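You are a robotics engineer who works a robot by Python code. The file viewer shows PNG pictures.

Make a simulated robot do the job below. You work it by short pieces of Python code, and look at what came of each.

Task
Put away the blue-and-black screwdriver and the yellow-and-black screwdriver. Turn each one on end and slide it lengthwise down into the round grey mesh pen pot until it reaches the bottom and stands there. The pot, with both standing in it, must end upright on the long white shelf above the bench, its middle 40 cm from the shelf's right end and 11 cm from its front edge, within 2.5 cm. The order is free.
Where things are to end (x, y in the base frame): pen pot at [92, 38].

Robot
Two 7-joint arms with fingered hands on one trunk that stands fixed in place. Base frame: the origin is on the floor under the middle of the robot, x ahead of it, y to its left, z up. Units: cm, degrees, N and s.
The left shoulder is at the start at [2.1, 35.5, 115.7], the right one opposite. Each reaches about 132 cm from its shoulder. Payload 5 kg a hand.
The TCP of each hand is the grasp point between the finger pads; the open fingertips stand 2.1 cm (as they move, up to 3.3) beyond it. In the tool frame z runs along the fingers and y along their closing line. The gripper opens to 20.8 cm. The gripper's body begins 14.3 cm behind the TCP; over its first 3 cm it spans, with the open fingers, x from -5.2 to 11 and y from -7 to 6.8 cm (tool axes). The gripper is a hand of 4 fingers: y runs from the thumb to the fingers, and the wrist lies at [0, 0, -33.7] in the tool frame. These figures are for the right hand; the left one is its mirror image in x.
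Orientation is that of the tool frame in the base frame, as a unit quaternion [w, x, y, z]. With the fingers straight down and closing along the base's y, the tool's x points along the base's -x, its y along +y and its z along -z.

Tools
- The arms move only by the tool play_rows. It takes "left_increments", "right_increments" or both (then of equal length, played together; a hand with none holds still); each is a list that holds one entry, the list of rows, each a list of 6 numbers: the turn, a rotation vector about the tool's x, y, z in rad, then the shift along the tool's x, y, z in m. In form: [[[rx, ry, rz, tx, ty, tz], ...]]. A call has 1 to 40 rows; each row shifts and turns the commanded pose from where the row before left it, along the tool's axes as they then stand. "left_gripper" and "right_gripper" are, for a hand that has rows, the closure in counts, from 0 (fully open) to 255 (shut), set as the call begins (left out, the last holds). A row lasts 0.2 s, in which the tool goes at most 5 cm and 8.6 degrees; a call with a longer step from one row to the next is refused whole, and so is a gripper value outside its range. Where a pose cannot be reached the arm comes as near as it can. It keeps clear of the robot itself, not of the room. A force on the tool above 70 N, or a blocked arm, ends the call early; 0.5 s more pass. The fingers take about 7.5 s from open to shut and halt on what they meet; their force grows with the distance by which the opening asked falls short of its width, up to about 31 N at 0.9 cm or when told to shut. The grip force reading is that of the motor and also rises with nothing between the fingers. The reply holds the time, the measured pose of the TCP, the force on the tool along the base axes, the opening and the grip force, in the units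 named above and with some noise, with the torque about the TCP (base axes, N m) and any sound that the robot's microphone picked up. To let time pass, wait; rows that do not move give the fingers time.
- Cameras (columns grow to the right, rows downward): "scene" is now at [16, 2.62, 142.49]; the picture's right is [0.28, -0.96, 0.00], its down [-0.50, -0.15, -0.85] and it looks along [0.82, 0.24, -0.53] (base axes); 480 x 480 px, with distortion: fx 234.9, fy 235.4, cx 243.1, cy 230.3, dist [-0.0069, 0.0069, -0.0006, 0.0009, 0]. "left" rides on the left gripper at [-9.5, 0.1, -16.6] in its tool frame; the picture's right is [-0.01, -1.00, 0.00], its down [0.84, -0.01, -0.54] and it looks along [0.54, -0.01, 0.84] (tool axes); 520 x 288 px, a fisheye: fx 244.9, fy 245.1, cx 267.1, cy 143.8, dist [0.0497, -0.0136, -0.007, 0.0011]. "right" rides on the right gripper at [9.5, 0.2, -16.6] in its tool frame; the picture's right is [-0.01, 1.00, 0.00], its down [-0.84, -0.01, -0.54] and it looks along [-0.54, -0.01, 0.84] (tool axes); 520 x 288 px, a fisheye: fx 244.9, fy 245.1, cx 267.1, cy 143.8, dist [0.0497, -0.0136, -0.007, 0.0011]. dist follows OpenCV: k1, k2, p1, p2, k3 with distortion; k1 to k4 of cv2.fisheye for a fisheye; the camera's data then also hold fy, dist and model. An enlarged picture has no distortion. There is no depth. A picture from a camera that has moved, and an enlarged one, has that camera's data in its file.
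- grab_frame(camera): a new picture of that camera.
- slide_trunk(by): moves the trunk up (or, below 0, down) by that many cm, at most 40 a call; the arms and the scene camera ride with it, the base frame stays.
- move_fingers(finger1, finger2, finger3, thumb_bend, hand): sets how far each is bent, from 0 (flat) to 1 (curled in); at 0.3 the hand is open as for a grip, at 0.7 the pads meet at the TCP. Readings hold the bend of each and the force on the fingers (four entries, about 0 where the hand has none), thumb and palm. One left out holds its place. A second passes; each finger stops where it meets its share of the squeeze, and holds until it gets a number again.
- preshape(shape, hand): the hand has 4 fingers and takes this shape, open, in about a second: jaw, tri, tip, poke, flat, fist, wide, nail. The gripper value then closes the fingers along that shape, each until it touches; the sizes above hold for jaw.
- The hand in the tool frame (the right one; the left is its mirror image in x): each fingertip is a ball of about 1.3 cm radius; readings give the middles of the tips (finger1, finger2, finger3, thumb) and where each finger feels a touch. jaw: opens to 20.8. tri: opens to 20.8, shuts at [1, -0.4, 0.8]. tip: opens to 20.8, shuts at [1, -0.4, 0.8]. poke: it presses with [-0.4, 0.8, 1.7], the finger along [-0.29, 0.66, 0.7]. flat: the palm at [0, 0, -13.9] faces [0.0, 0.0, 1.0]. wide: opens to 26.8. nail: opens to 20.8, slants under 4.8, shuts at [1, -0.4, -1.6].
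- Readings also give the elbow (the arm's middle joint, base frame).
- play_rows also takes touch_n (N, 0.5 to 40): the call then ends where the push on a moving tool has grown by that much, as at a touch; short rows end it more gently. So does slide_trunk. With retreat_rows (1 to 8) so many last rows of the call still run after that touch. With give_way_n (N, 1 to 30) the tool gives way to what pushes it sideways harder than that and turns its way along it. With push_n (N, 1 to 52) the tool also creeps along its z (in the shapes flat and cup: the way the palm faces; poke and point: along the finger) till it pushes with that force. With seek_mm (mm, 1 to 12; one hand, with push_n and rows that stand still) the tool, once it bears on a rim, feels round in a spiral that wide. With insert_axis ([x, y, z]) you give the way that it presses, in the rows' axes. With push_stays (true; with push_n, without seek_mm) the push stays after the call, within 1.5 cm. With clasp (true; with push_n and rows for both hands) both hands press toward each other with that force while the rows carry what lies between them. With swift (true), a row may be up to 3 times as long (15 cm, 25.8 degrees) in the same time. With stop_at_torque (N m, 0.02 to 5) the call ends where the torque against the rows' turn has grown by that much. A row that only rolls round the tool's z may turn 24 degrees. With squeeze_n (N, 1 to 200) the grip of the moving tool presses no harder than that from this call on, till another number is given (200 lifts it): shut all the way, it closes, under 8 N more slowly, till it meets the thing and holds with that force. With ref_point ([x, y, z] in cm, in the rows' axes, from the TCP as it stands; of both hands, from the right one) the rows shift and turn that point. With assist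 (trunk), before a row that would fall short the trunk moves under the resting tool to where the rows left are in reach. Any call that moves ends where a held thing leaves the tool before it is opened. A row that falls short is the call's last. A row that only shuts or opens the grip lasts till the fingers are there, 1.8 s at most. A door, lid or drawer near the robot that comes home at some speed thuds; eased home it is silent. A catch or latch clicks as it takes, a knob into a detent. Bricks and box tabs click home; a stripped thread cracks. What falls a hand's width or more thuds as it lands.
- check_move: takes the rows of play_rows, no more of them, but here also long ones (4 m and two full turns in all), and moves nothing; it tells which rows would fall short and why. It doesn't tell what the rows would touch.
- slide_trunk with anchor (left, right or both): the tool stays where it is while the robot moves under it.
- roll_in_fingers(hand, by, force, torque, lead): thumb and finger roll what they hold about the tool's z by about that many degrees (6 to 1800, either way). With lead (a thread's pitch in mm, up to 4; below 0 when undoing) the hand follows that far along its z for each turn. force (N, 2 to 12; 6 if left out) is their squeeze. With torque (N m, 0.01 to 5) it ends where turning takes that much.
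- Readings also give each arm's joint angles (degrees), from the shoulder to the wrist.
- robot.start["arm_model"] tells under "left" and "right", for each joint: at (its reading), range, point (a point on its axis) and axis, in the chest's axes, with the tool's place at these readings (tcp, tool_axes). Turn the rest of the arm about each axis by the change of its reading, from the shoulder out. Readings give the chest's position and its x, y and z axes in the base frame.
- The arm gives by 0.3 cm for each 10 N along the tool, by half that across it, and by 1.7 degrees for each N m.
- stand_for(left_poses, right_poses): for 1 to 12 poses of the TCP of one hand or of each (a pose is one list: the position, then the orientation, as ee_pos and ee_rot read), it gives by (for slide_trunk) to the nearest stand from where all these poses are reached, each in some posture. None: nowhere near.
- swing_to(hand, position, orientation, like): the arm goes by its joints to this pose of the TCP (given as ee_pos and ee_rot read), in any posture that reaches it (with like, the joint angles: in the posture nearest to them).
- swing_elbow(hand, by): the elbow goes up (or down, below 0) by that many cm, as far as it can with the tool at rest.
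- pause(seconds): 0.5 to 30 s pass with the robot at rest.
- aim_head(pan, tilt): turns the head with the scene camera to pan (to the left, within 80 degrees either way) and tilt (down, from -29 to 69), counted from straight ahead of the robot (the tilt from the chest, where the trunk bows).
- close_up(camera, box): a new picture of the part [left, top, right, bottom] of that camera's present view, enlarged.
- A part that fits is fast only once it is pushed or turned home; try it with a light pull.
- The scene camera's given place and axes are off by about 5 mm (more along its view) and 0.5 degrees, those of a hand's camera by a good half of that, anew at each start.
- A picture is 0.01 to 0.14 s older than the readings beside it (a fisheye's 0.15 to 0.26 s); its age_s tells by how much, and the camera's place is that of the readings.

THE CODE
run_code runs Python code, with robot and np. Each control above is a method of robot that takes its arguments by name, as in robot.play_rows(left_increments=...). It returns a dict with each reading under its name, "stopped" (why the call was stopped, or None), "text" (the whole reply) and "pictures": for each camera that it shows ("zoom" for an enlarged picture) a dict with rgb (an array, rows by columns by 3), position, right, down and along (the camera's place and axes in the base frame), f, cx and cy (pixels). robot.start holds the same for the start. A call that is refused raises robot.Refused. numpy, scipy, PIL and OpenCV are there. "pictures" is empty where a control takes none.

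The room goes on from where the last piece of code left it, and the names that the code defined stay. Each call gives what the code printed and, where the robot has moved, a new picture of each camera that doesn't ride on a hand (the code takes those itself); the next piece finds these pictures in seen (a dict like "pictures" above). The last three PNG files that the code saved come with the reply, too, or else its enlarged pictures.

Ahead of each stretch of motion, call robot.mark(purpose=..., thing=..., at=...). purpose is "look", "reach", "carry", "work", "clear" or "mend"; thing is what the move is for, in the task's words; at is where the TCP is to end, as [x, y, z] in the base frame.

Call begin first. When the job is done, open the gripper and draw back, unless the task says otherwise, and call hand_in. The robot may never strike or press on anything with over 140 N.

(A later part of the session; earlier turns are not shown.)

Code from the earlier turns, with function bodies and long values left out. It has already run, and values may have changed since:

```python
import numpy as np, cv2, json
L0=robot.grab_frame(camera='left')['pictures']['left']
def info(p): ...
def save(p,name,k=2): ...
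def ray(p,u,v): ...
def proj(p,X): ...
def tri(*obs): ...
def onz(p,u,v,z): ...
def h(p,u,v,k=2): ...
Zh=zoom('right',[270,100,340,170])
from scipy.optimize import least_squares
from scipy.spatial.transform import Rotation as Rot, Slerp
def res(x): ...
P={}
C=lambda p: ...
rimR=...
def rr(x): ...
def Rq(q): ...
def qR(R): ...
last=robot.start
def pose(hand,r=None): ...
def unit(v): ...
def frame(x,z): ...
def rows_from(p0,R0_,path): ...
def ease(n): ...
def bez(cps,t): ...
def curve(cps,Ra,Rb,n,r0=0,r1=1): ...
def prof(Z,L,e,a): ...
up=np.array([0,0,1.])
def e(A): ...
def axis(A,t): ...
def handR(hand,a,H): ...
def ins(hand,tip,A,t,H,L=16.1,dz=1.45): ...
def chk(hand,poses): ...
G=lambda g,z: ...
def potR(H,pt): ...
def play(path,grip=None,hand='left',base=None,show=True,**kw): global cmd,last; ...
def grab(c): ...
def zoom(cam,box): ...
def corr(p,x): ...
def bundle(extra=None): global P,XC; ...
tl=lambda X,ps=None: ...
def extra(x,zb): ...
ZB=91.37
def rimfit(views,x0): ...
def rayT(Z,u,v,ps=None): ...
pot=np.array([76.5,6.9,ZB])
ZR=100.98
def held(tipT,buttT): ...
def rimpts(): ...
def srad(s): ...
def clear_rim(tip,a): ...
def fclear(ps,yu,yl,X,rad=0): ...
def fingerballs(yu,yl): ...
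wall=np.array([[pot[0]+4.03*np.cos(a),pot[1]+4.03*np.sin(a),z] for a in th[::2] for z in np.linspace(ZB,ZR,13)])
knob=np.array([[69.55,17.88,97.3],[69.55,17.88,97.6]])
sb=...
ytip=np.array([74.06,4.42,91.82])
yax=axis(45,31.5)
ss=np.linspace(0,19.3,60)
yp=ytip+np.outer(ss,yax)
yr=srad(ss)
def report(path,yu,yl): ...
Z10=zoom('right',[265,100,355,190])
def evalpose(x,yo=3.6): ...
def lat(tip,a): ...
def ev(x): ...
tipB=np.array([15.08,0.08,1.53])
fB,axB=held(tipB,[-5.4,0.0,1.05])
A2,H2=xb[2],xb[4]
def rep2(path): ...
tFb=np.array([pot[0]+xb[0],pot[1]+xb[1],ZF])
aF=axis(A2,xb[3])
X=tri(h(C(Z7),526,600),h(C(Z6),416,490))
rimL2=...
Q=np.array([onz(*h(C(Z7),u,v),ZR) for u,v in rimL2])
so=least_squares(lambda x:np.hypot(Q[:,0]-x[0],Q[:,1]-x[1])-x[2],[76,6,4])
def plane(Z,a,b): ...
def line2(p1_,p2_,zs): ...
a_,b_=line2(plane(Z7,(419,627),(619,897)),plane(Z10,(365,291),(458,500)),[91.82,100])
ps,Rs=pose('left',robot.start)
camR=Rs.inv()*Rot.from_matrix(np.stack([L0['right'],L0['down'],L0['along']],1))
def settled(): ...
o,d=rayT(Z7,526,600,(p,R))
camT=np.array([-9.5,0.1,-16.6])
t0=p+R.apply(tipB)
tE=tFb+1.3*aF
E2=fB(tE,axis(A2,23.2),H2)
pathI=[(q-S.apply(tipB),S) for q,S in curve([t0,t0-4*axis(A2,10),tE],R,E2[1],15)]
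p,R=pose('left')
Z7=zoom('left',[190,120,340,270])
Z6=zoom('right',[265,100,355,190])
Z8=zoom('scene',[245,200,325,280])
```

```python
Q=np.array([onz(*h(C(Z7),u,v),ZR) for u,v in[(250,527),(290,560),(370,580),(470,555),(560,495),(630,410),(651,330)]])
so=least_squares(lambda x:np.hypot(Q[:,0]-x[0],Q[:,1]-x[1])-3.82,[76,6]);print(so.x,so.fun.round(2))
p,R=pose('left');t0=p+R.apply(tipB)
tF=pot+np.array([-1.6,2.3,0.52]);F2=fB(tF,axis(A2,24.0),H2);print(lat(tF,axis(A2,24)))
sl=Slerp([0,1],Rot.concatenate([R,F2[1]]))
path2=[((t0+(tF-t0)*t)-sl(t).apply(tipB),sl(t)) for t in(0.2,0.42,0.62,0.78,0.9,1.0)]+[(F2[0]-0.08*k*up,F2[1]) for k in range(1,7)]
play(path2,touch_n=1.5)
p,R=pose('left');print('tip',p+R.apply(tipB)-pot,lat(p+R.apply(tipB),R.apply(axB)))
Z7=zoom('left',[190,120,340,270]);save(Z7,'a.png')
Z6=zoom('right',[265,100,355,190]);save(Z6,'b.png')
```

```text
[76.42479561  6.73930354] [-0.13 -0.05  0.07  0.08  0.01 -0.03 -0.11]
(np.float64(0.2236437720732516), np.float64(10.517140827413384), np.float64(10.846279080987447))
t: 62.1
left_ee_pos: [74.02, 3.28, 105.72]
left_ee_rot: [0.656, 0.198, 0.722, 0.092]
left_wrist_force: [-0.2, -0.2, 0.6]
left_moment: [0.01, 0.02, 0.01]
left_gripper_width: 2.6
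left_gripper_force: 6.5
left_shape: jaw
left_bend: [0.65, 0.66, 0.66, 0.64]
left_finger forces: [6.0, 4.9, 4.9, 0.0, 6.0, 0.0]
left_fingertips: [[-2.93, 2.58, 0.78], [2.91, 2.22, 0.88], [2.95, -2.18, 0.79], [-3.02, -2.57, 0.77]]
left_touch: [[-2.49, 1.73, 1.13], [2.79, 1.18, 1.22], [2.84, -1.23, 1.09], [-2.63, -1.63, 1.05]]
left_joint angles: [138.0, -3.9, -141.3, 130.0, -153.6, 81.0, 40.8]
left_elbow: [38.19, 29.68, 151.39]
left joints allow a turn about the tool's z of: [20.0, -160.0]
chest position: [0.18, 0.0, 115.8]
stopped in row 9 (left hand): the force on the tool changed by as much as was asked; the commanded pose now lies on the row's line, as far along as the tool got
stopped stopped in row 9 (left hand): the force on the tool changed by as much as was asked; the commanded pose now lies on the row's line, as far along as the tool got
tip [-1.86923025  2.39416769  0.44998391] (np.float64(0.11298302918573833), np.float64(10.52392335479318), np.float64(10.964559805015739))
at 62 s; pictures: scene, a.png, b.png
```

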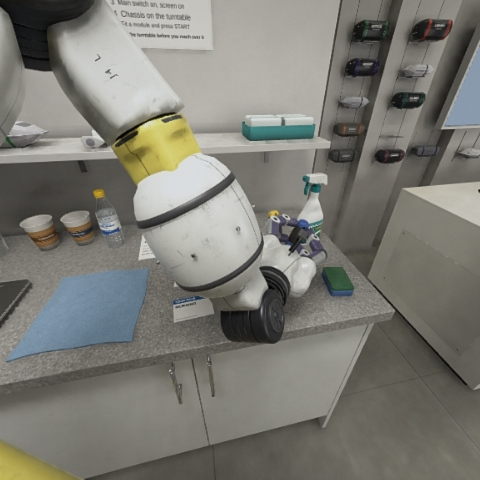

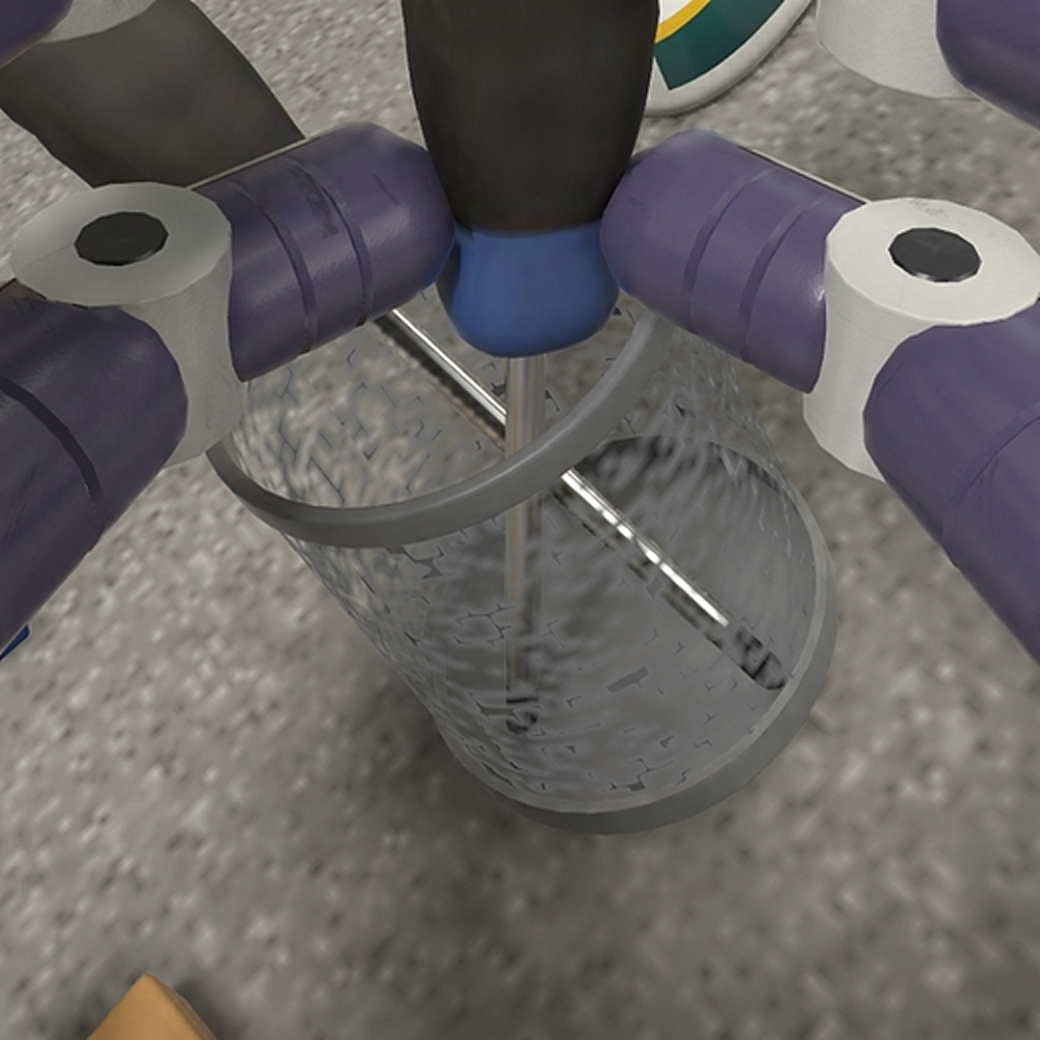

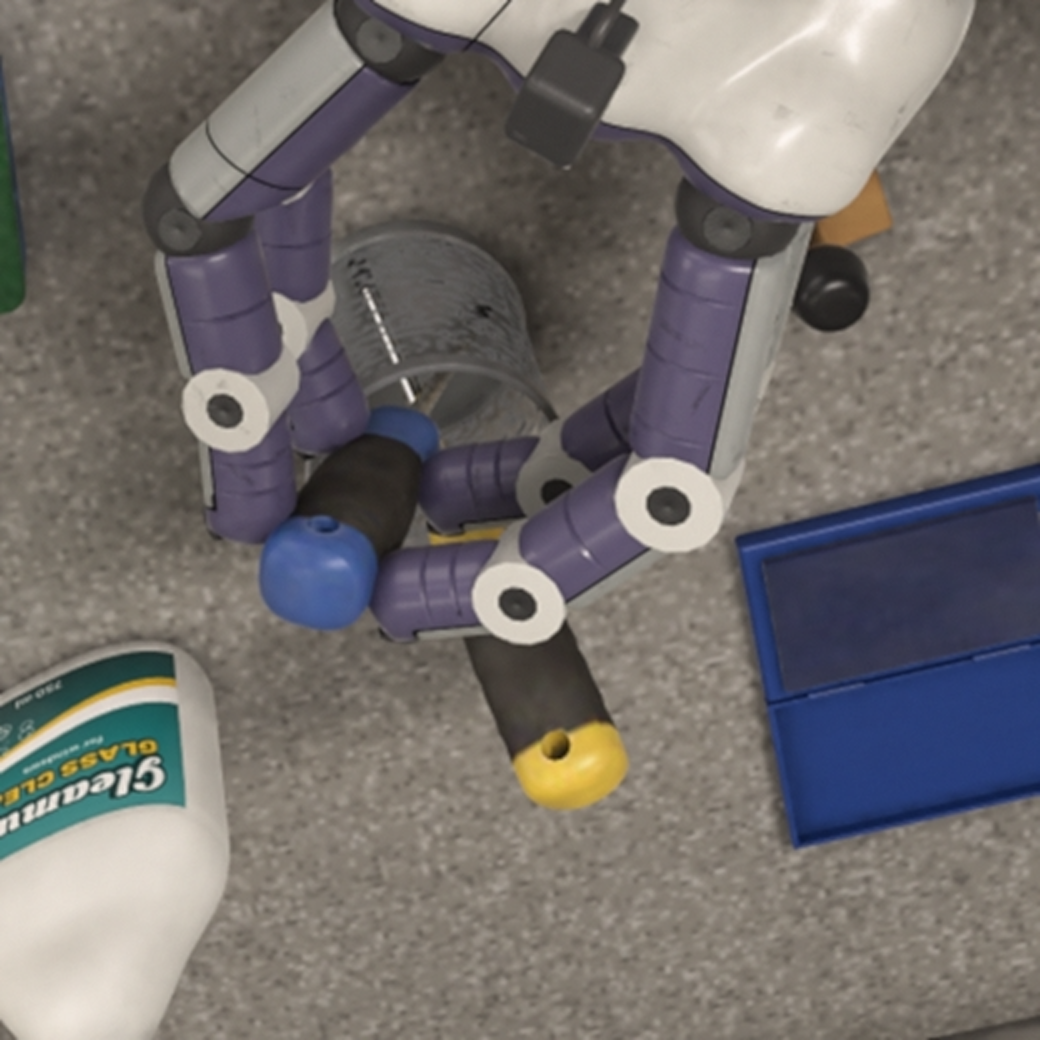

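```python
p,R=pose('left')
robot.mark(purpose='clear',thing='blue-and-black screwdriver',at=p.tolist())
play([(p,R)]*4,grip=183)
Z7=zoom('left',[170,50,370,270]);save(Z7,'a.png')
Z6=zoom('right',[265,100,355,190]);save(Z6,'b.png')
Z8=zoom('scene',[255,190,335,270]);save(Z8,'c.png')
```

```text
t: 64.0
left_ee_pos: [74.03, 3.28, 105.71]
left_ee_rot: [0.656, 0.198, 0.722, 0.091]
left_wrist_force: [0.2, -0.3, 1.2]
left_mean force: [-0.03, 0.02, 0.01]
left_moment: [0.0, -0.02, 0.0]
left_gripper_width: 5.92
left_gripper_force: 0.1
left_shape: jaw
left_bend: [0.59, 0.59, 0.59, 0.58]
left_finger forces: [0.0, 0.0, 0.0, 0.1, 0.0, 0.0]
left_fingertips: [[-2.94, 4.15, 0.79], [2.86, 4.22, 0.91], [2.91, -4.16, 0.89], [-3.01, -4.21, 0.88]]
left_joint angles: [138.0, -3.9, -141.3, 130.0, -153.6, 81.0, 40.8]
left_elbow: [38.11, 30.07, 151.56]
left joints allow a turn about the tool's z of: [20.0, -160.0]
chest position: [0.19, 0.0, 115.8]
stopped None
at 64 s; pictures: scene, a.png, b.png, c.png
```

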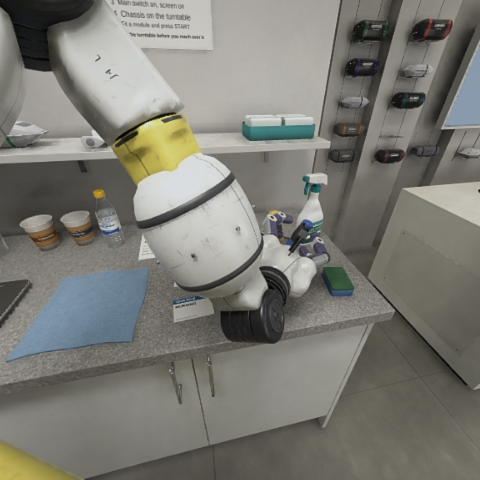

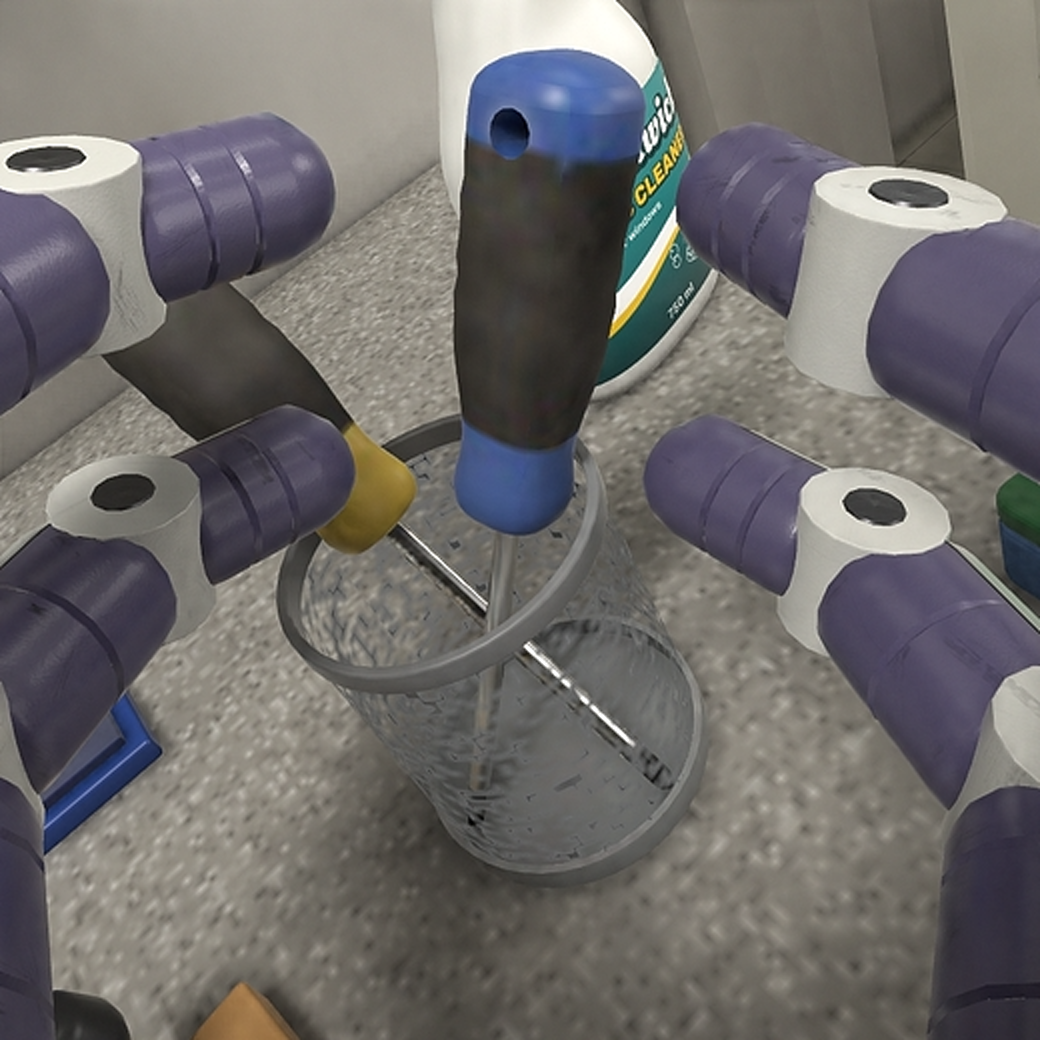

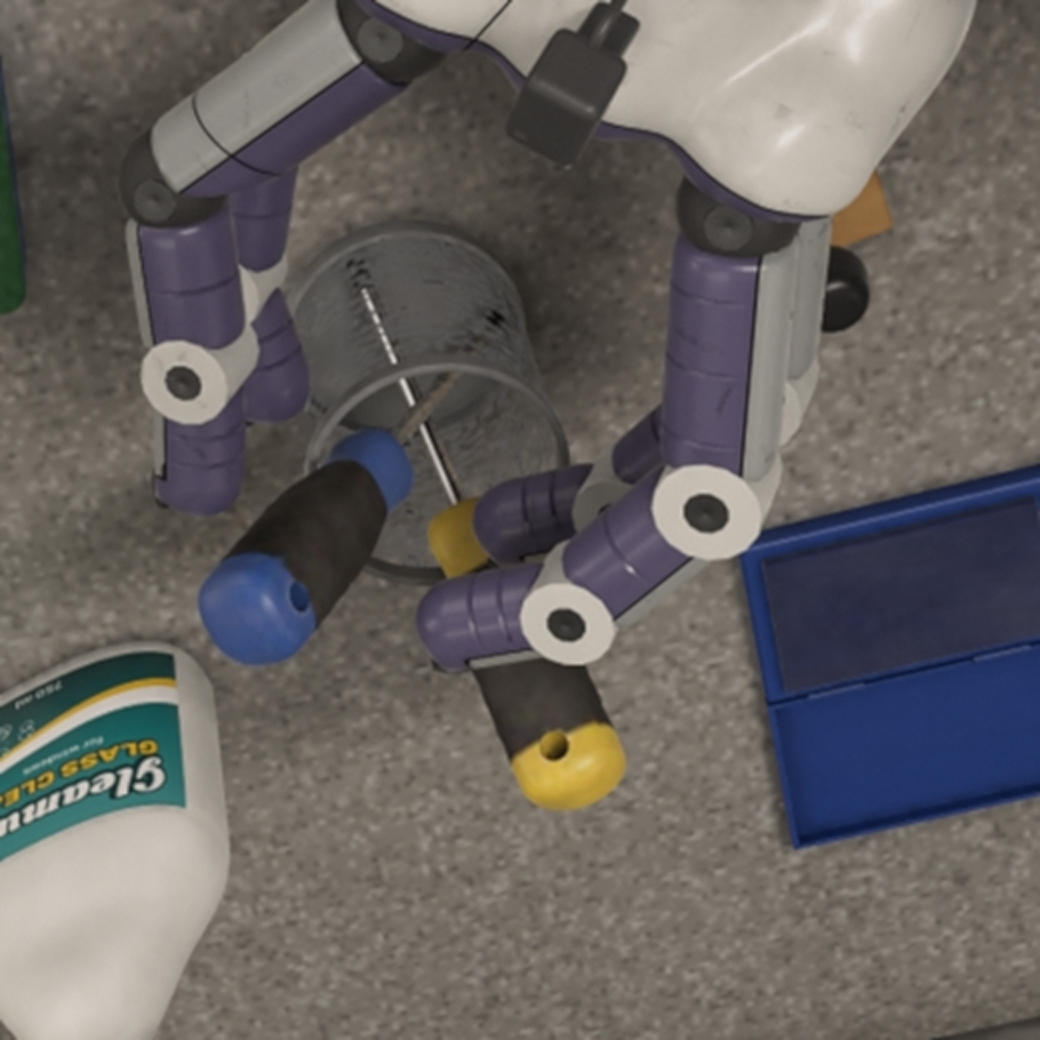

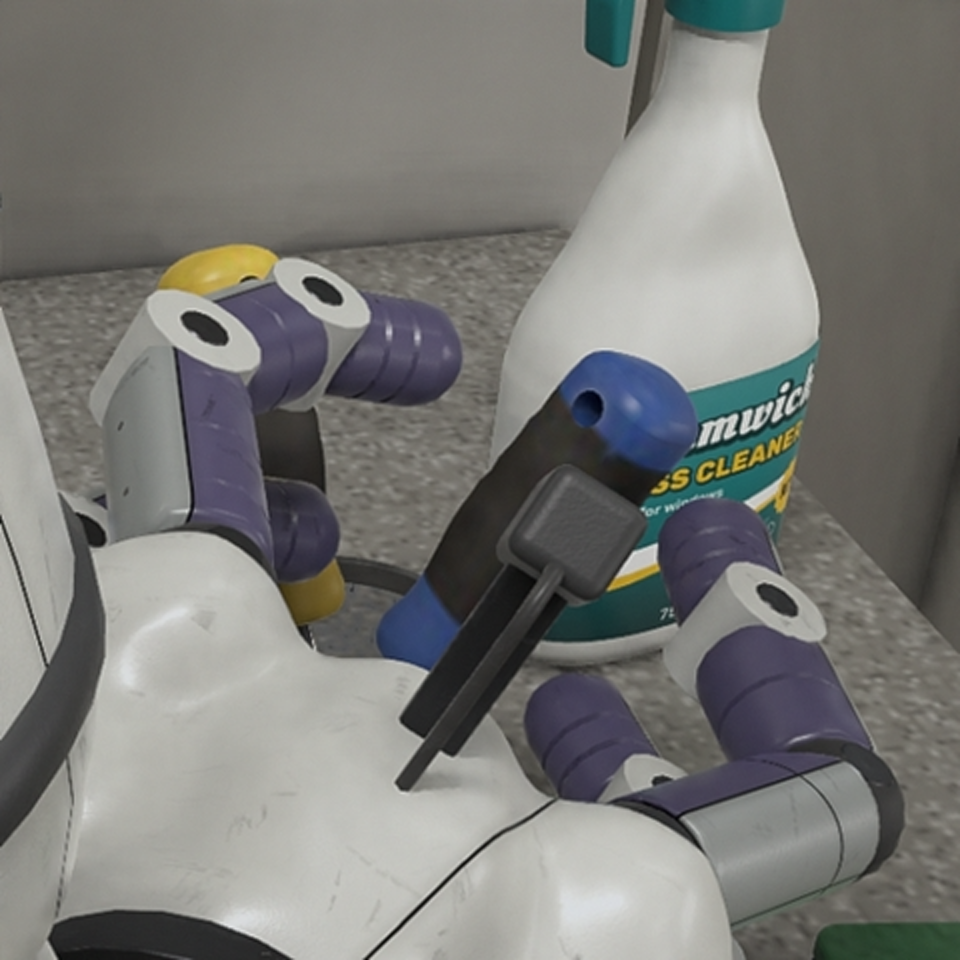

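```python
bh=tri(h(C(Z7),510,132),h(C(Z6),299,597),h(C(Z8),588,408));bt=tri(h(C(Z7),475,825),h(C(Z6),501,312));bc=tri(h(C(Z7),556,118),h(C(Z6),258,607),h(C(Z8),630,412));print(bh,bt,bc)
btip=onz(*h(C(Z7),475,825),91.82);bax=unit(bc[0]-btip);print(btip-pot,bax,np.degrees(np.arccos(bax[2])),np.degrees(np.arctan2(bax[1],bax[0])))
bp=btip+np.outer(ss,bax)
def potRL(H,pt): return frame(-up,np.cos(np.radians(pt))*e(H)-np.sin(np.radians(pt))*up)
HG=26;Rg=potRL(HG,14);tg=pot+5.55*up-0.65*Rg.apply([0,0,1])
p,R=pose('left')
zg=Rg.apply([0,0,1])
path=curve([p,p-13*R.apply([0,0,1]),tg-17*zg,tg],R,Rg,26,0.08,0.7)
for i,(q,S) in enumerate(path):
    y=min(6.25,4.2+1.4*0.2*(i+1));B=fingerballs(y,y);W=q+S.apply(B[:,:3])
    print(q.round(1),'pot %.2f knob %.2f base %.2f yellow %.2f blue %.2f bench %.2f'%(fclear((q,S),y,y,wall),fclear((q,S),y,y,knob,1.3),fclear((q,S),y,y,sb),fclear((q,S),y,y,yp,yr),fclear((q,S),y,y,bp,yr),(W[:,2]-B[:,3]).min()-ZB))
goal=np.array([92.03,37.95,127.05]);dg=tg-pot
chk('left',path+[(tg+8*up,Rg),(goal+dg-22*e(27.5)+4*up,Rg),(goal+dg+3*up,Rg),(goal+dg,Rg)])
```

```text
(array([ 76.69,   1.65, 108.75]), [0.1, 0.04, 0.07]) (array([75.78, 10.22, 90.61]), [0.01, 0.01]) (array([ 77.55,   0.69, 108.29]), [0.09, 0.05, 0.06])
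[-1.54  2.91  0.45] [ 0.13628872 -0.47990469  0.86666999] 29.926053335190357 -74.14591865152974
[ 73.9   3.3 105.7] pot 2.03 knob 7.67 base 12.02 yellow 1.57 blue 1.95 bench 7.48
[ 73.4   3.4 105.8] pot 2.42 knob 7.70 base 12.07 yellow 1.96 blue 2.46 bench 7.49
[ 72.7   3.4 105.9] pot 2.94 knob 7.75 base 12.11 yellow 2.63 blue 3.17 bench 7.52
[ 71.7   3.5 105.9] pot 3.11 knob 7.79 base 12.12 yellow 3.51 blue 4.05 bench 7.55
[ 70.7   3.6 106. ] pot 3.38 knob 7.76 base 12.00 yellow 4.63 blue 4.98 bench 7.63
[ 69.5   3.6 106. ] pot 3.86 knob 7.62 base 11.77 yellow 5.96 blue 5.86 bench 7.72
[ 68.4   3.6 105.9] pot 4.57 knob 7.61 base 11.54 yellow 7.30 blue 6.71 bench 7.77
[ 67.3   3.5 105.7] pot 5.33 knob 7.73 base 11.38 yellow 8.48 blue 7.40 bench 7.82
[ 66.4   3.4 105.5] pot 6.10 knob 7.92 base 11.28 yellow 9.58 blue 7.93 bench 7.83
[ 65.6   3.3 105.1] pot 6.84 knob 8.12 base 11.23 yellow 10.55 blue 8.31 bench 7.75
[ 65.    3.1 104.7] pot 7.49 knob 8.35 base 11.16 yellow 11.35 blue 8.48 bench 7.61
[ 64.7   3.  104.1] pot 7.99 knob 8.57 base 11.03 yellow 11.97 blue 8.42 bench 7.39
[ 64.6   2.9 103.5] pot 8.33 knob 8.71 base 10.79 yellow 11.74 blue 8.11 bench 7.10
[ 64.8   2.8 102.9] pot 8.46 knob 8.75 base 10.43 yellow 11.24 blue 7.55 bench 6.73
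[ 65.3   2.8 102.2] pot 7.80 knob 8.66 base 9.91 yellow 10.51 blue 6.75 bench 6.25
[ 66.1   2.9 101.5] pot 6.70 knob 8.44 base 9.23 yellow 9.59 blue 5.74 bench 5.74
[ 67.    3.1 100.7] pot 5.60 knob 7.93 base 8.29 yellow 8.56 blue 4.75 bench 5.14
[ 68.2   3.5 100.1] pot 4.60 knob 7.11 base 7.07 yellow 7.50 blue 3.89 bench 4.45
[69.4  3.9 99.4] pot 3.58 knob 6.28 base 5.79 yellow 6.44 blue 3.04 bench 3.81
[70.7  4.3 98.8] pot 2.65 knob 5.48 base 4.55 yellow 5.48 blue 2.31 bench 3.23
[72.   4.9 98.3] pot 1.92 knob 4.61 base 3.48 yellow 4.73 blue 1.80 bench 2.71
[73.3  5.4 97.9] pot 1.45 knob 3.75 base 2.60 yellow 4.27 blue 1.64 bench 2.28
[74.4  5.9 97.5] pot 1.18 knob 3.10 base 1.84 yellow 3.98 blue 1.74 bench 1.94
[75.2  6.3 97.3] pot 1.13 knob 2.74 base 1.25 yellow 3.63 blue 1.83 bench 1.68
[75.7  6.5 97.1] pot 1.18 knob 2.58 base 0.89 yellow 3.48 blue 1.88 bench 1.53
[75.9  6.6 97.1] pot 1.18 knob 2.53 base 0.77 yellow 3.44 blue 1.89 bench 1.47
every row is in reach
left fingertips at the last pose, as now bent (base frame): [[91.1, 42.2, 135.5], [89.9, 41.6, 129.8], [93.6, 34.0, 129.8], [94.8, 34.6, 135.6]]
at 64 s; pictures: scene
```

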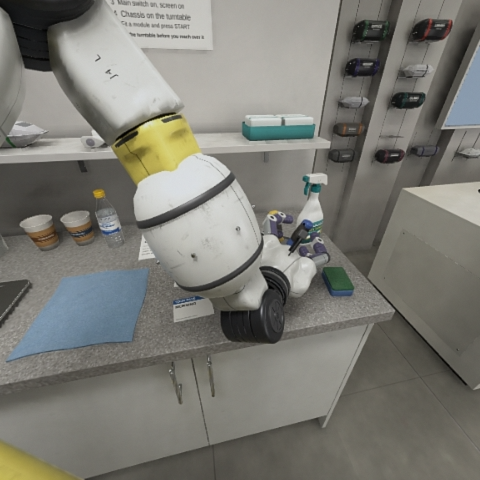

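```python
p,R=pose('left');pre=tg-3*zg
path=curve([p,p-9*R.apply([0,0,1]),tg-12*zg,pre],R,Rg,20,0.1,0.8)
m=9
for i,(q,S) in enumerate(path):
    y=min(6.25,4.2+1.4*0.2*(i+1))
    m=min(m,fclear((q,S),y,y,wall),fclear((q,S),y,y,knob,1.3),fclear((q,S),y,y,sb),fclear((q,S),y,y,yp,yr),fclear((q,S),y,y,bp,yr))
print('min clear',m)
assert m>0.9
robot.mark(purpose='reach',thing='round grey mesh pen pot',at=tg.tolist())
play(path,grip=133)
Z7=zoom('left',[150,20,390,260]);save(Z7,'a.png')
Z6=zoom('right',[265,100,355,190]);save(Z6,'b.png')
Z8=zoom('scene',[225,195,325,295]);save(Z8,'c.png')
```

```text
min clear 1.49084456004825
t: 68.2
left_ee_pos: [73.5, 5.33, 97.87]
left_ee_rot: [0.6, -0.176, 0.768, 0.14]
left_wrist_force: [0.6, 0.6, -0.5]
left_moment: [0.02, 0.0, -0.01]
left_gripper_width: 9.93
left_gripper_force: 0.1
left_shape: jaw
left_bend: [0.51, 0.51, 0.51, 0.51]
left_finger forces: [0.1, 0.0, 0.1, 0.1, 0.0, 0.0]
left_fingertips: [[-2.9, 6.12, 0.81], [2.96, 6.23, 0.89], [2.83, -6.23, 0.85], [-2.98, -6.33, 0.75]]
left_joint angles: [121.9, -10.2, -128.4, 110.5, -120.2, 100.8, 55.7]
left_elbow: [45.41, 23.74, 140.01]
left joints allow a turn about the tool's z of: [20.0, -120.0]
chest position: [0.18, 0.0, 115.82]
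stopped None
at 68 s; pictures: scene, a.png, b.png, c.png
```

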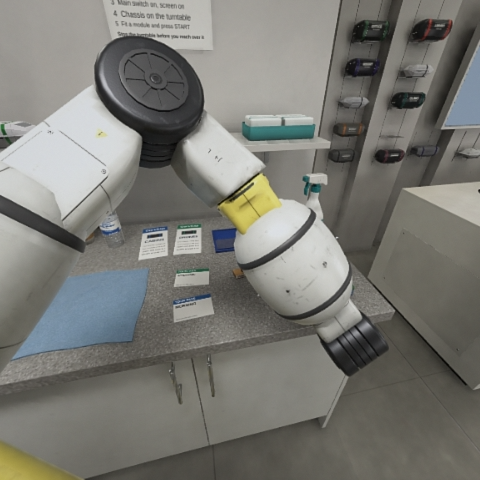

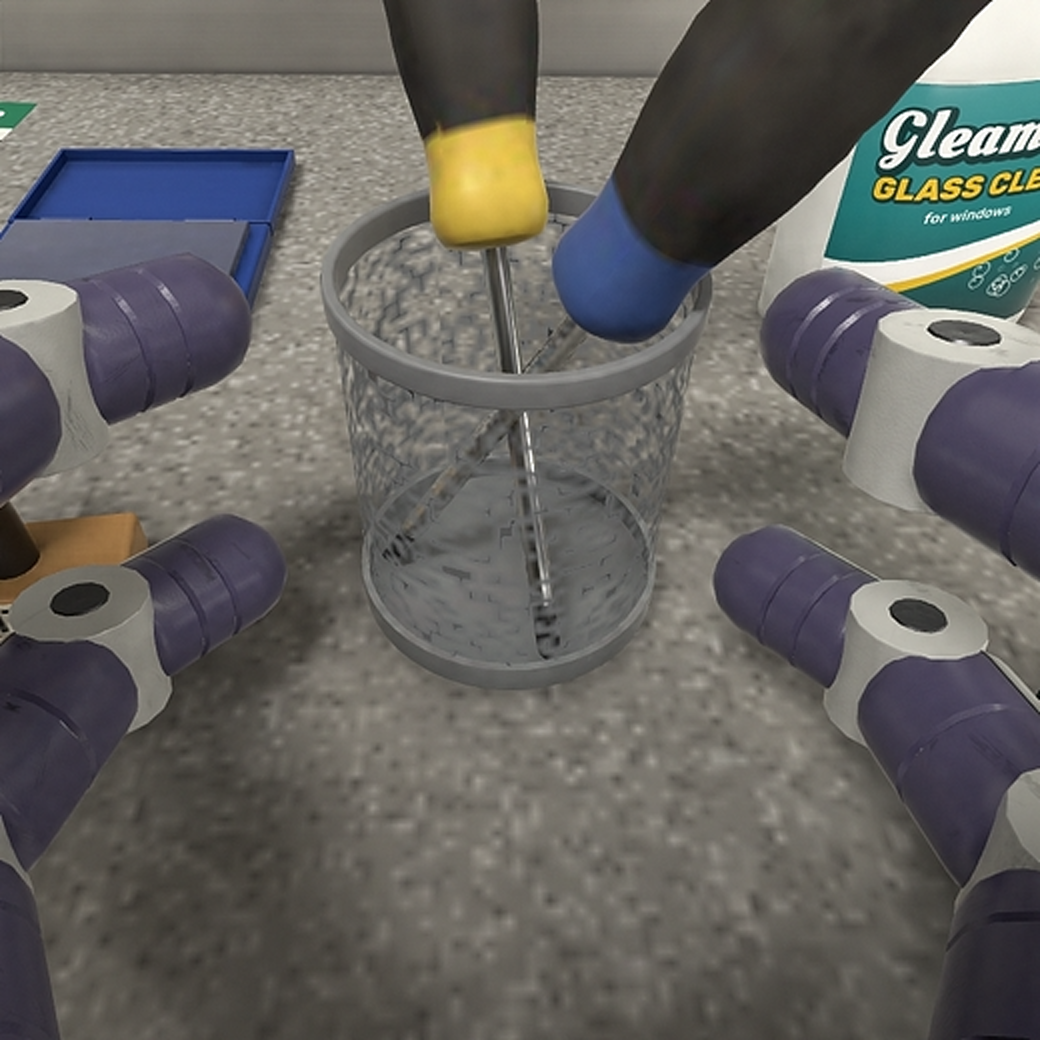

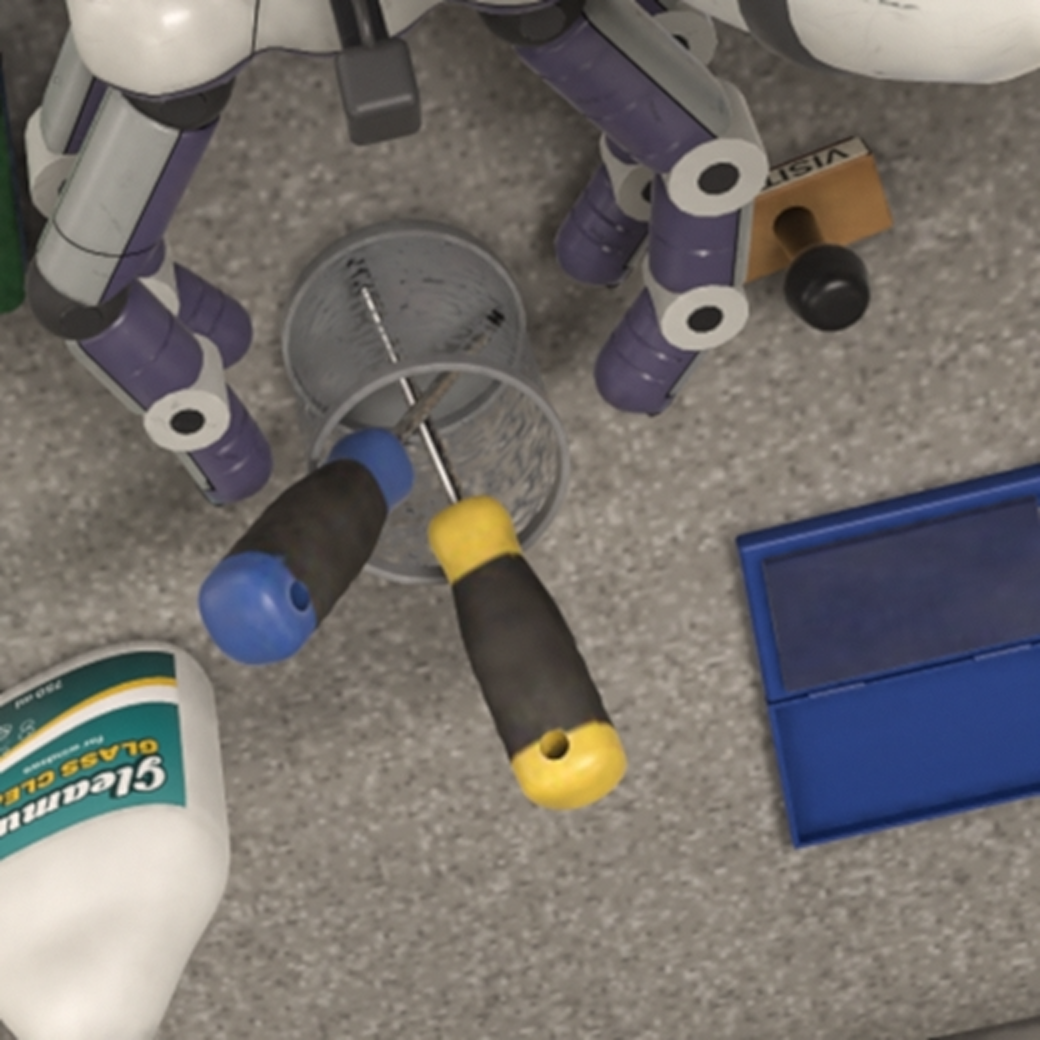

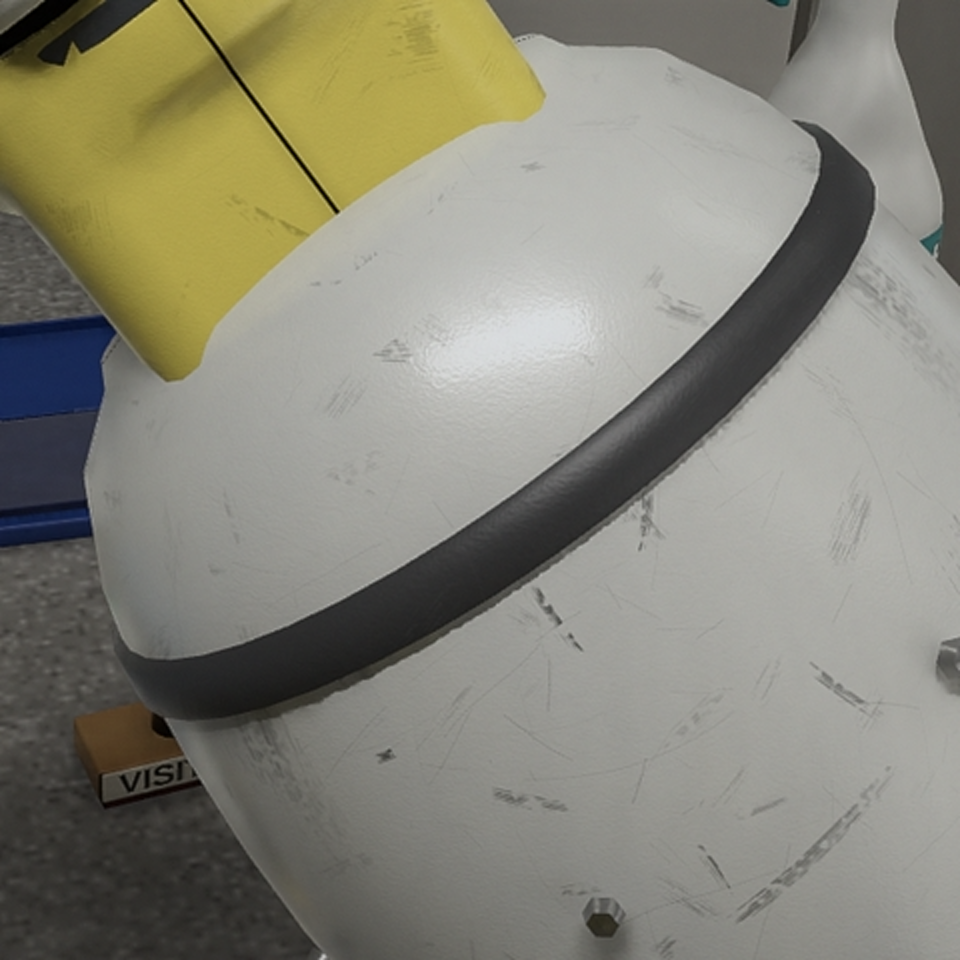

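```python
rimL3=[(320,280),(338,232),(400,196),(570,184),(712,285)]
Q=np.array([onz(*h(C(Z7),u,v),ZR) for u,v in rimL3]);Qi=np.array([onz(*h(C(Z7),u,v),ZR) for u,v in[(345,313),(410,356),(520,375),(625,360),(685,322)]])
so=least_squares(lambda x:np.r_[np.hypot(Q[:,0]-x[0],Q[:,1]-x[1])-x[2],np.hypot(Qi[:,0]-x[0],Qi[:,1]-x[1])-x[2]+.21],[76,6,4]);print(so.x,so.fun.round(2))
Qb=np.array([onz(*h(C(Z7),u,v),ZB) for u,v in[(372,615),(420,668),(505,690),(590,673),(645,620)]])
sb_=least_squares(lambda x:np.hypot(Qb[:,0]-x[0],Qb[:,1]-x[1])-4.03,[76,6]);print(sb_.x,sb_.fun.round(2))
c=(so.x[:2]+sb_.x+pot[:2])/3;print(c)
assert np.linalg.norm(c-pot[:2])<0.5
tg=np.array([c[0],c[1],ZB+5.5])-0.65*zg
p,R=pose('left')
play(curve([p,tg],R,Rg,7),touch_n=2.5)
if not last['stopped']:
    play([cmd]*4,base=cmd,grip=255,squeeze_n=7.5)
Z7=zoom('left',[150,20,390,260]);save(Z7,'a.png')
Z6=zoom('right',[265,100,355,190]);save(Z6,'b.png')
```

```text
[76.13943661  6.5617753   3.92947747] [-0.01  0.04  0.   -0.03 -0.   -0.02 -0.02 -0.02  0.03  0.01]
[76.40457867  6.67157985] [-0.    0.02 -0.03  0.    0.01]
[76.34800509  6.71111838]
t: 70.2
left_ee_pos: [75.8, 6.52, 97.1]
left_ee_rot: [0.6, -0.179, 0.768, 0.137]
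left_wrist_force: [0.1, 0.3, 0.1]
left_moment: [-0.04, 0.01, 0.0]
left_gripper_width: 9.93
left_gripper_force: 0.1
left_shape: jaw
left_bend: [0.51, 0.51, 0.51, 0.51]
left_finger forces: [0.1, 0.1, 0.0, 0.1, 0.0, 0.0]
left_fingertips: [[-2.9, 6.12, 0.81], [2.96, 6.23, 0.89], [2.83, -6.23, 0.85], [-2.98, -6.33, 0.75]]
left_joint angles: [121.1, -9.0, -130.2, 109.4, -122.3, 98.9, 55.4]
left_elbow: [46.38, 24.75, 139.4]
left joints allow a turn about the tool's z of: [30.0, -130.0]
chest position: [0.18, 0.01, 115.82]
stopped None
t: 72.3
left_ee_pos: [75.84, 6.51, 97.08]
left_ee_rot: [0.6, -0.179, 0.767, 0.137]
left_wrist_force: [0.5, 0.3, 0.0]
left_mean force: [0.1, 0.04, -0.16]
left_moment: [-0.03, -0.04, 0.0]
left_gripper_width: 7.46
left_gripper_force: 7.5
left_shape: jaw
left_bend: [0.57, 0.57, 0.55, 0.55]
left_finger forces: [5.7, 6.3, 7.5, 0.0, 5.1, 0.1]
left_fingertips: [[-2.93, 4.75, 0.86], [2.9, 4.69, 0.79], [2.9, -5.1, 0.84], [-3.11, -5.16, 0.81]]
left_touch: [[-2.89, 3.65, 0.78], [2.94, 3.6, 0.81], [2.95, -4.08, 0.8], [-2.97, -4.05, 0.81]]
left_joint angles: [121.1, -8.9, -130.2, 109.4, -122.4, 98.9, 55.4]
left_elbow: [46.38, 24.75, 139.4]
left joints allow a turn about the tool's z of: [30.0, -130.0]
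chest position: [0.19, 0.0, 115.82]
stopped None
at 72 s; pictures: scene, a.png, b.png
```

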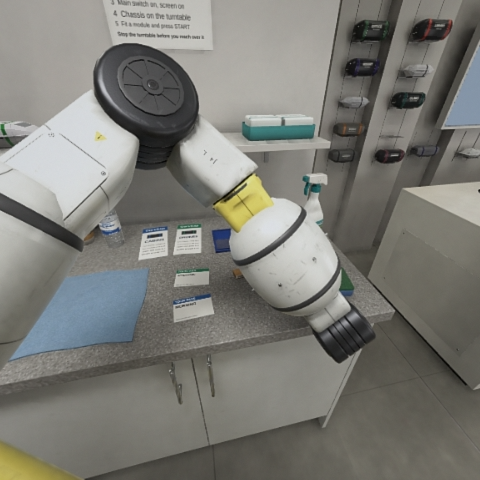

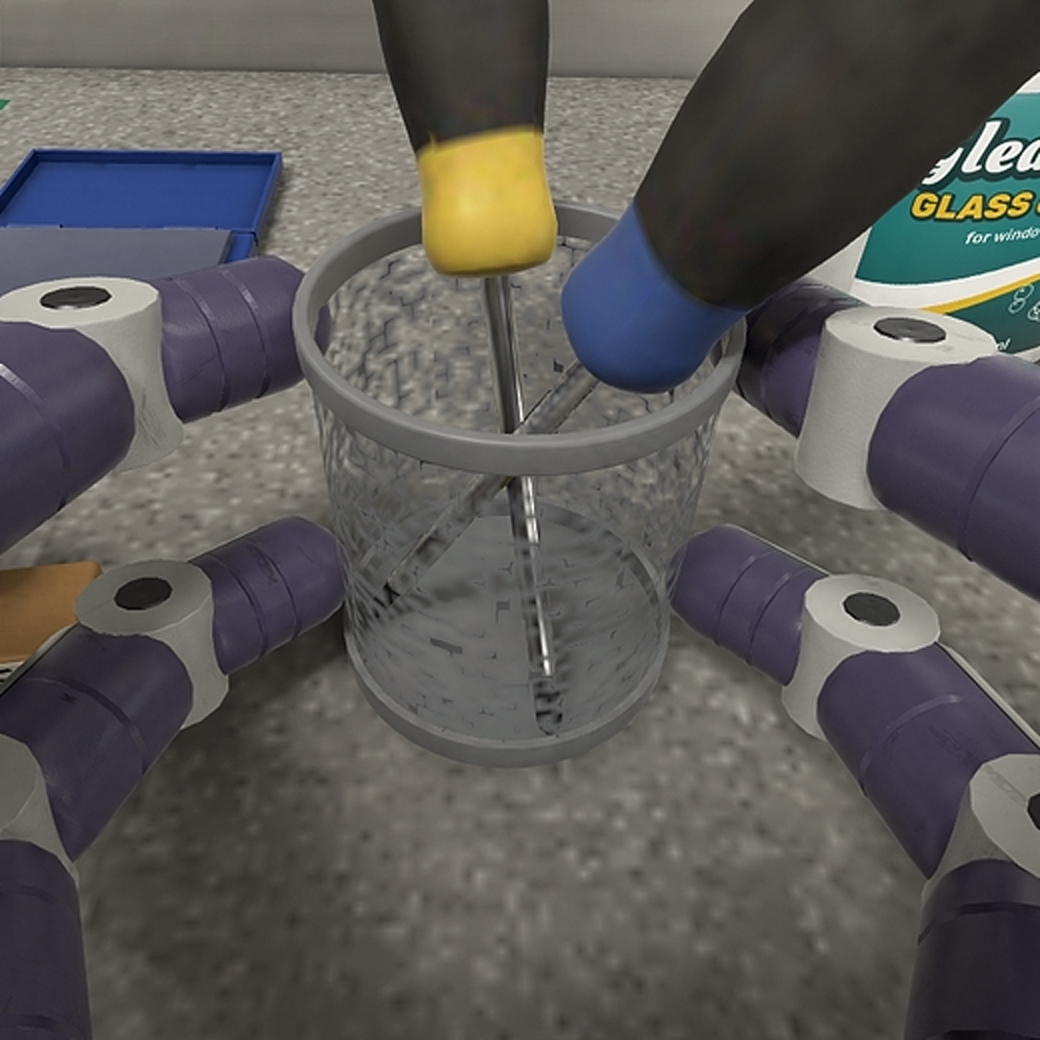

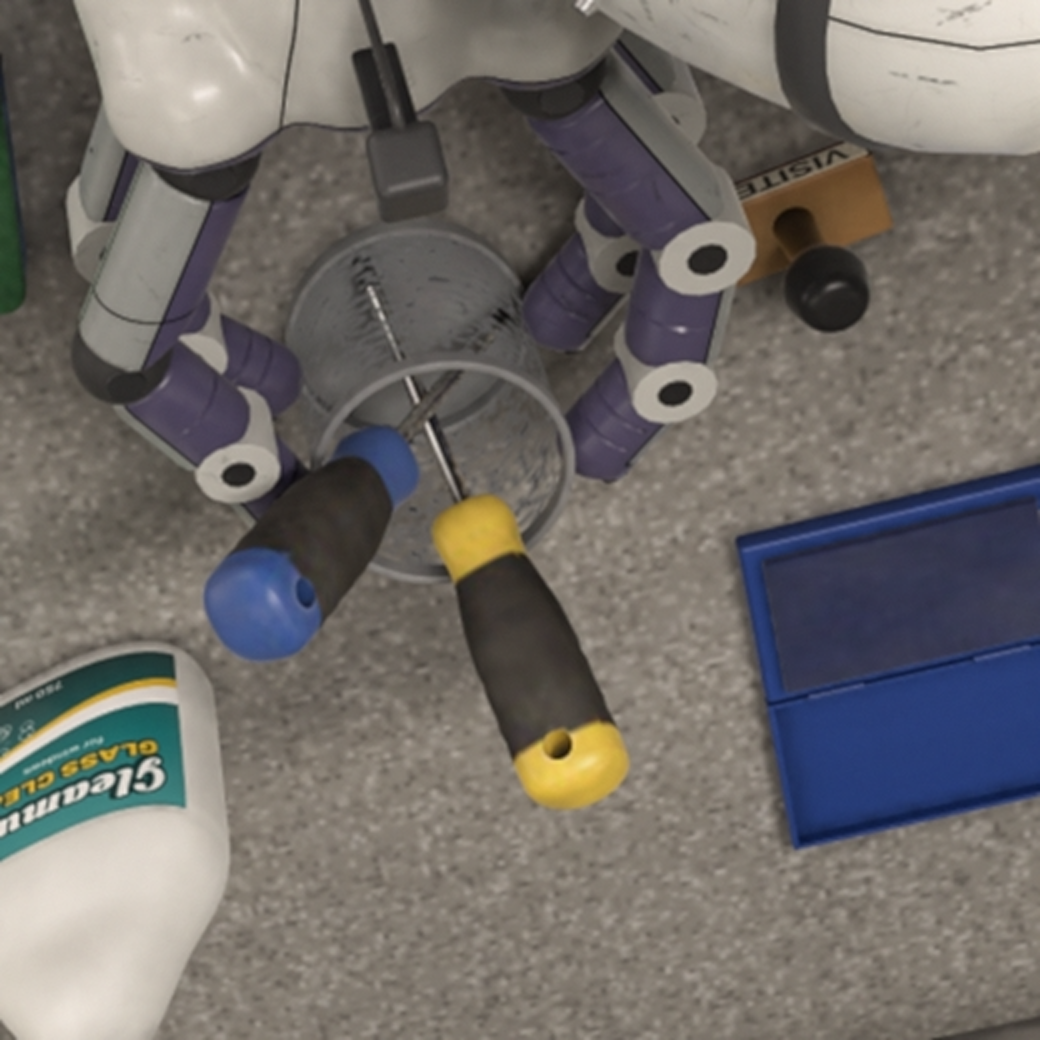

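```python
pG,RG=pose('left');potc=np.array([76.42,6.78,ZB]);dg=pG-potc;print(dg)
nS,lS=e(27.6),e(117.6);SC=P['shelfC'].copy()
goal=SC+11*nS+40*lS;print(goal)
robot.mark(purpose='carry',thing='round grey mesh pen pot',at=(goal+dg).tolist())
play([(pG+up*3*t,RG) for t in ease(5)])
Z7=zoom('left',[150,20,390,260]);save(Z7,'a.png')
p,R=pose('left')
S_=lambda n,l,z:np.array([*(SC+n*nS+l*lS)[:2],z])
path=[(q+dg,S) for q,S in curve([p-dg,S_(-17,20,108),S_(-18,42,128),S_(-15,40,139),S_(11,40,130.3)],R,RG,36)]
pw=np.concatenate([wall,yp,bp])-pot;pr=np.r_[np.zeros(len(wall)),yr,yr]
for q,S in path[::2]+path[-1:]:
    B=fingerballs(5,5);W=np.concatenate([q-dg+pw,q+S.apply(B[:,:3])]);rad=np.r_[pr,B[:,3]]
    n=(W-SC)@nS;d=np.hypot(np.maximum(0,-n),np.maximum(0,np.abs(W[:,2]-126.05)-1))-rad
    print((q-dg).round(1),'shelf %.1f wall %.1f knob %.1f'%(d.min(),(22-n-rad).min(),(np.linalg.norm(W-knob[1],axis=1)-rad-1.3).min()),'wrist',(q+S.apply([0,0,-33.7])).round(0))
chk('left',path)
```

```text
[-0.58 -0.27  5.71]
[ 91.99639797  37.88439956 127.05      ]
t: 73.6
left_ee_pos: [75.77, 6.64, 99.9]
left_ee_rot: [0.599, -0.179, 0.768, 0.137]
left_wrist_force: [-0.5, -0.1, -3.1]
left_moment: [0.0, 0.12, -0.02]
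left_gripper_width: 7.46
left_gripper_force: 7.3
left_shape: jaw
left_bend: [0.57, 0.57, 0.55, 0.55]
left_finger forces: [5.6, 6.6, 7.3, 0.0, 5.0, 0.0]
left_fingertips: [[-2.93, 4.75, 0.86], [2.9, 4.69, 0.79], [2.9, -5.1, 0.84], [-3.11, -5.16, 0.81]]
left_touch: [[-2.84, 3.67, 0.75], [3.01, 3.79, 0.83], [2.88, -4.06, 0.91], [-2.95, -4.05, 0.82]]
left_joint angles: [123.3, -7.7, -128.4, 110.0, -121.2, 98.7, 53.2]
left_elbow: [45.1, 25.86, 141.06]
left joints allow a turn about the tool's z of: [30.0, -130.0]
chest position: [0.2, 0.0, 115.82]
stopped None
[76.4  6.9 94.3] shelf 16.0 wall 31.2 knob 3.0 wrist [ 46.  -8. 108.]
[76.3  7.  95.3] shelf 15.2 wall 31.2 knob 3.0 wrist [ 46.  -8. 109.]
[76.2  7.3 97.2] shelf 13.8 wall 31.2 knob 3.3 wrist [ 46.  -7. 111.]
[75.8  8.  99.9] shelf 12.0 wall 31.2 knob 4.5 wrist [ 46.  -7. 114.]
[ 75.2   9.3 103.5] shelf 10.2 wall 31.2 knob 7.0 wrist [ 45.  -5. 117.]
[ 74.2  11.2 107.7] shelf 9.2 wall 31.1 knob 9.6 wrist [ 44.  -3. 122.]
[ 73.1  13.7 112.3] shelf 9.2 wall 31.0 knob 13.5 wrist [ 43.  -1. 126.]
[ 72.1  16.5 117.1] shelf 10.6 wall 30.6 knob 18.2 wrist [ 42.   2. 131.]
[ 71.5  19.4 121.7] shelf 11.7 wall 29.8 knob 22.8 wrist [ 42.   5. 136.]
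[ 71.5  22.3 125.7] shelf 10.4 wall 28.4 knob 26.8 wrist [ 42.   8. 140.]
[ 72.4  24.9 129. ] shelf 8.6 wall 26.4 knob 30.3 wrist [ 42.  10. 143.]
[ 74.3  27.4 131.4] shelf 7.0 wall 23.6 knob 33.1 wrist [ 44.  13. 145.]
[ 77.   29.6 132.7] shelf 6.0 wall 20.2 knob 35.1 wrist [ 47.  15. 147.]
[ 80.4  31.7 133. ] shelf 6.0 wall 16.2 knob 36.6 wrist [ 50.  17. 147.]
[ 84.   33.7 132.6] shelf 5.6 wall 12.0 knob 37.8 wrist [ 54.  19. 146.]
[ 87.5  35.5 131.8] shelf 4.8 wall 8.1 knob 37.9 wrist [ 58.  21. 146.]
[ 90.2  37.  130.9] shelf 3.9 wall 5.0 knob 37.6 wrist [ 60.  22. 145.]
[ 91.8  37.8 130.4] shelf 3.3 wall 3.3 knob 37.4 wrist [ 62.  23. 144.]
[ 92.   37.9 130.3] shelf 3.3 wall 3.0 knob 37.4 wrist [ 62.  23. 144.]
every row is in reach
left fingertips at the last pose, as now bent (base frame): [[90.6, 42.4, 138.9], [89.4, 41.7, 133.2], [93.7, 32.9, 133.3], [95.0, 33.5, 139.0]]
at 74 s; pictures: scene, a.png
```

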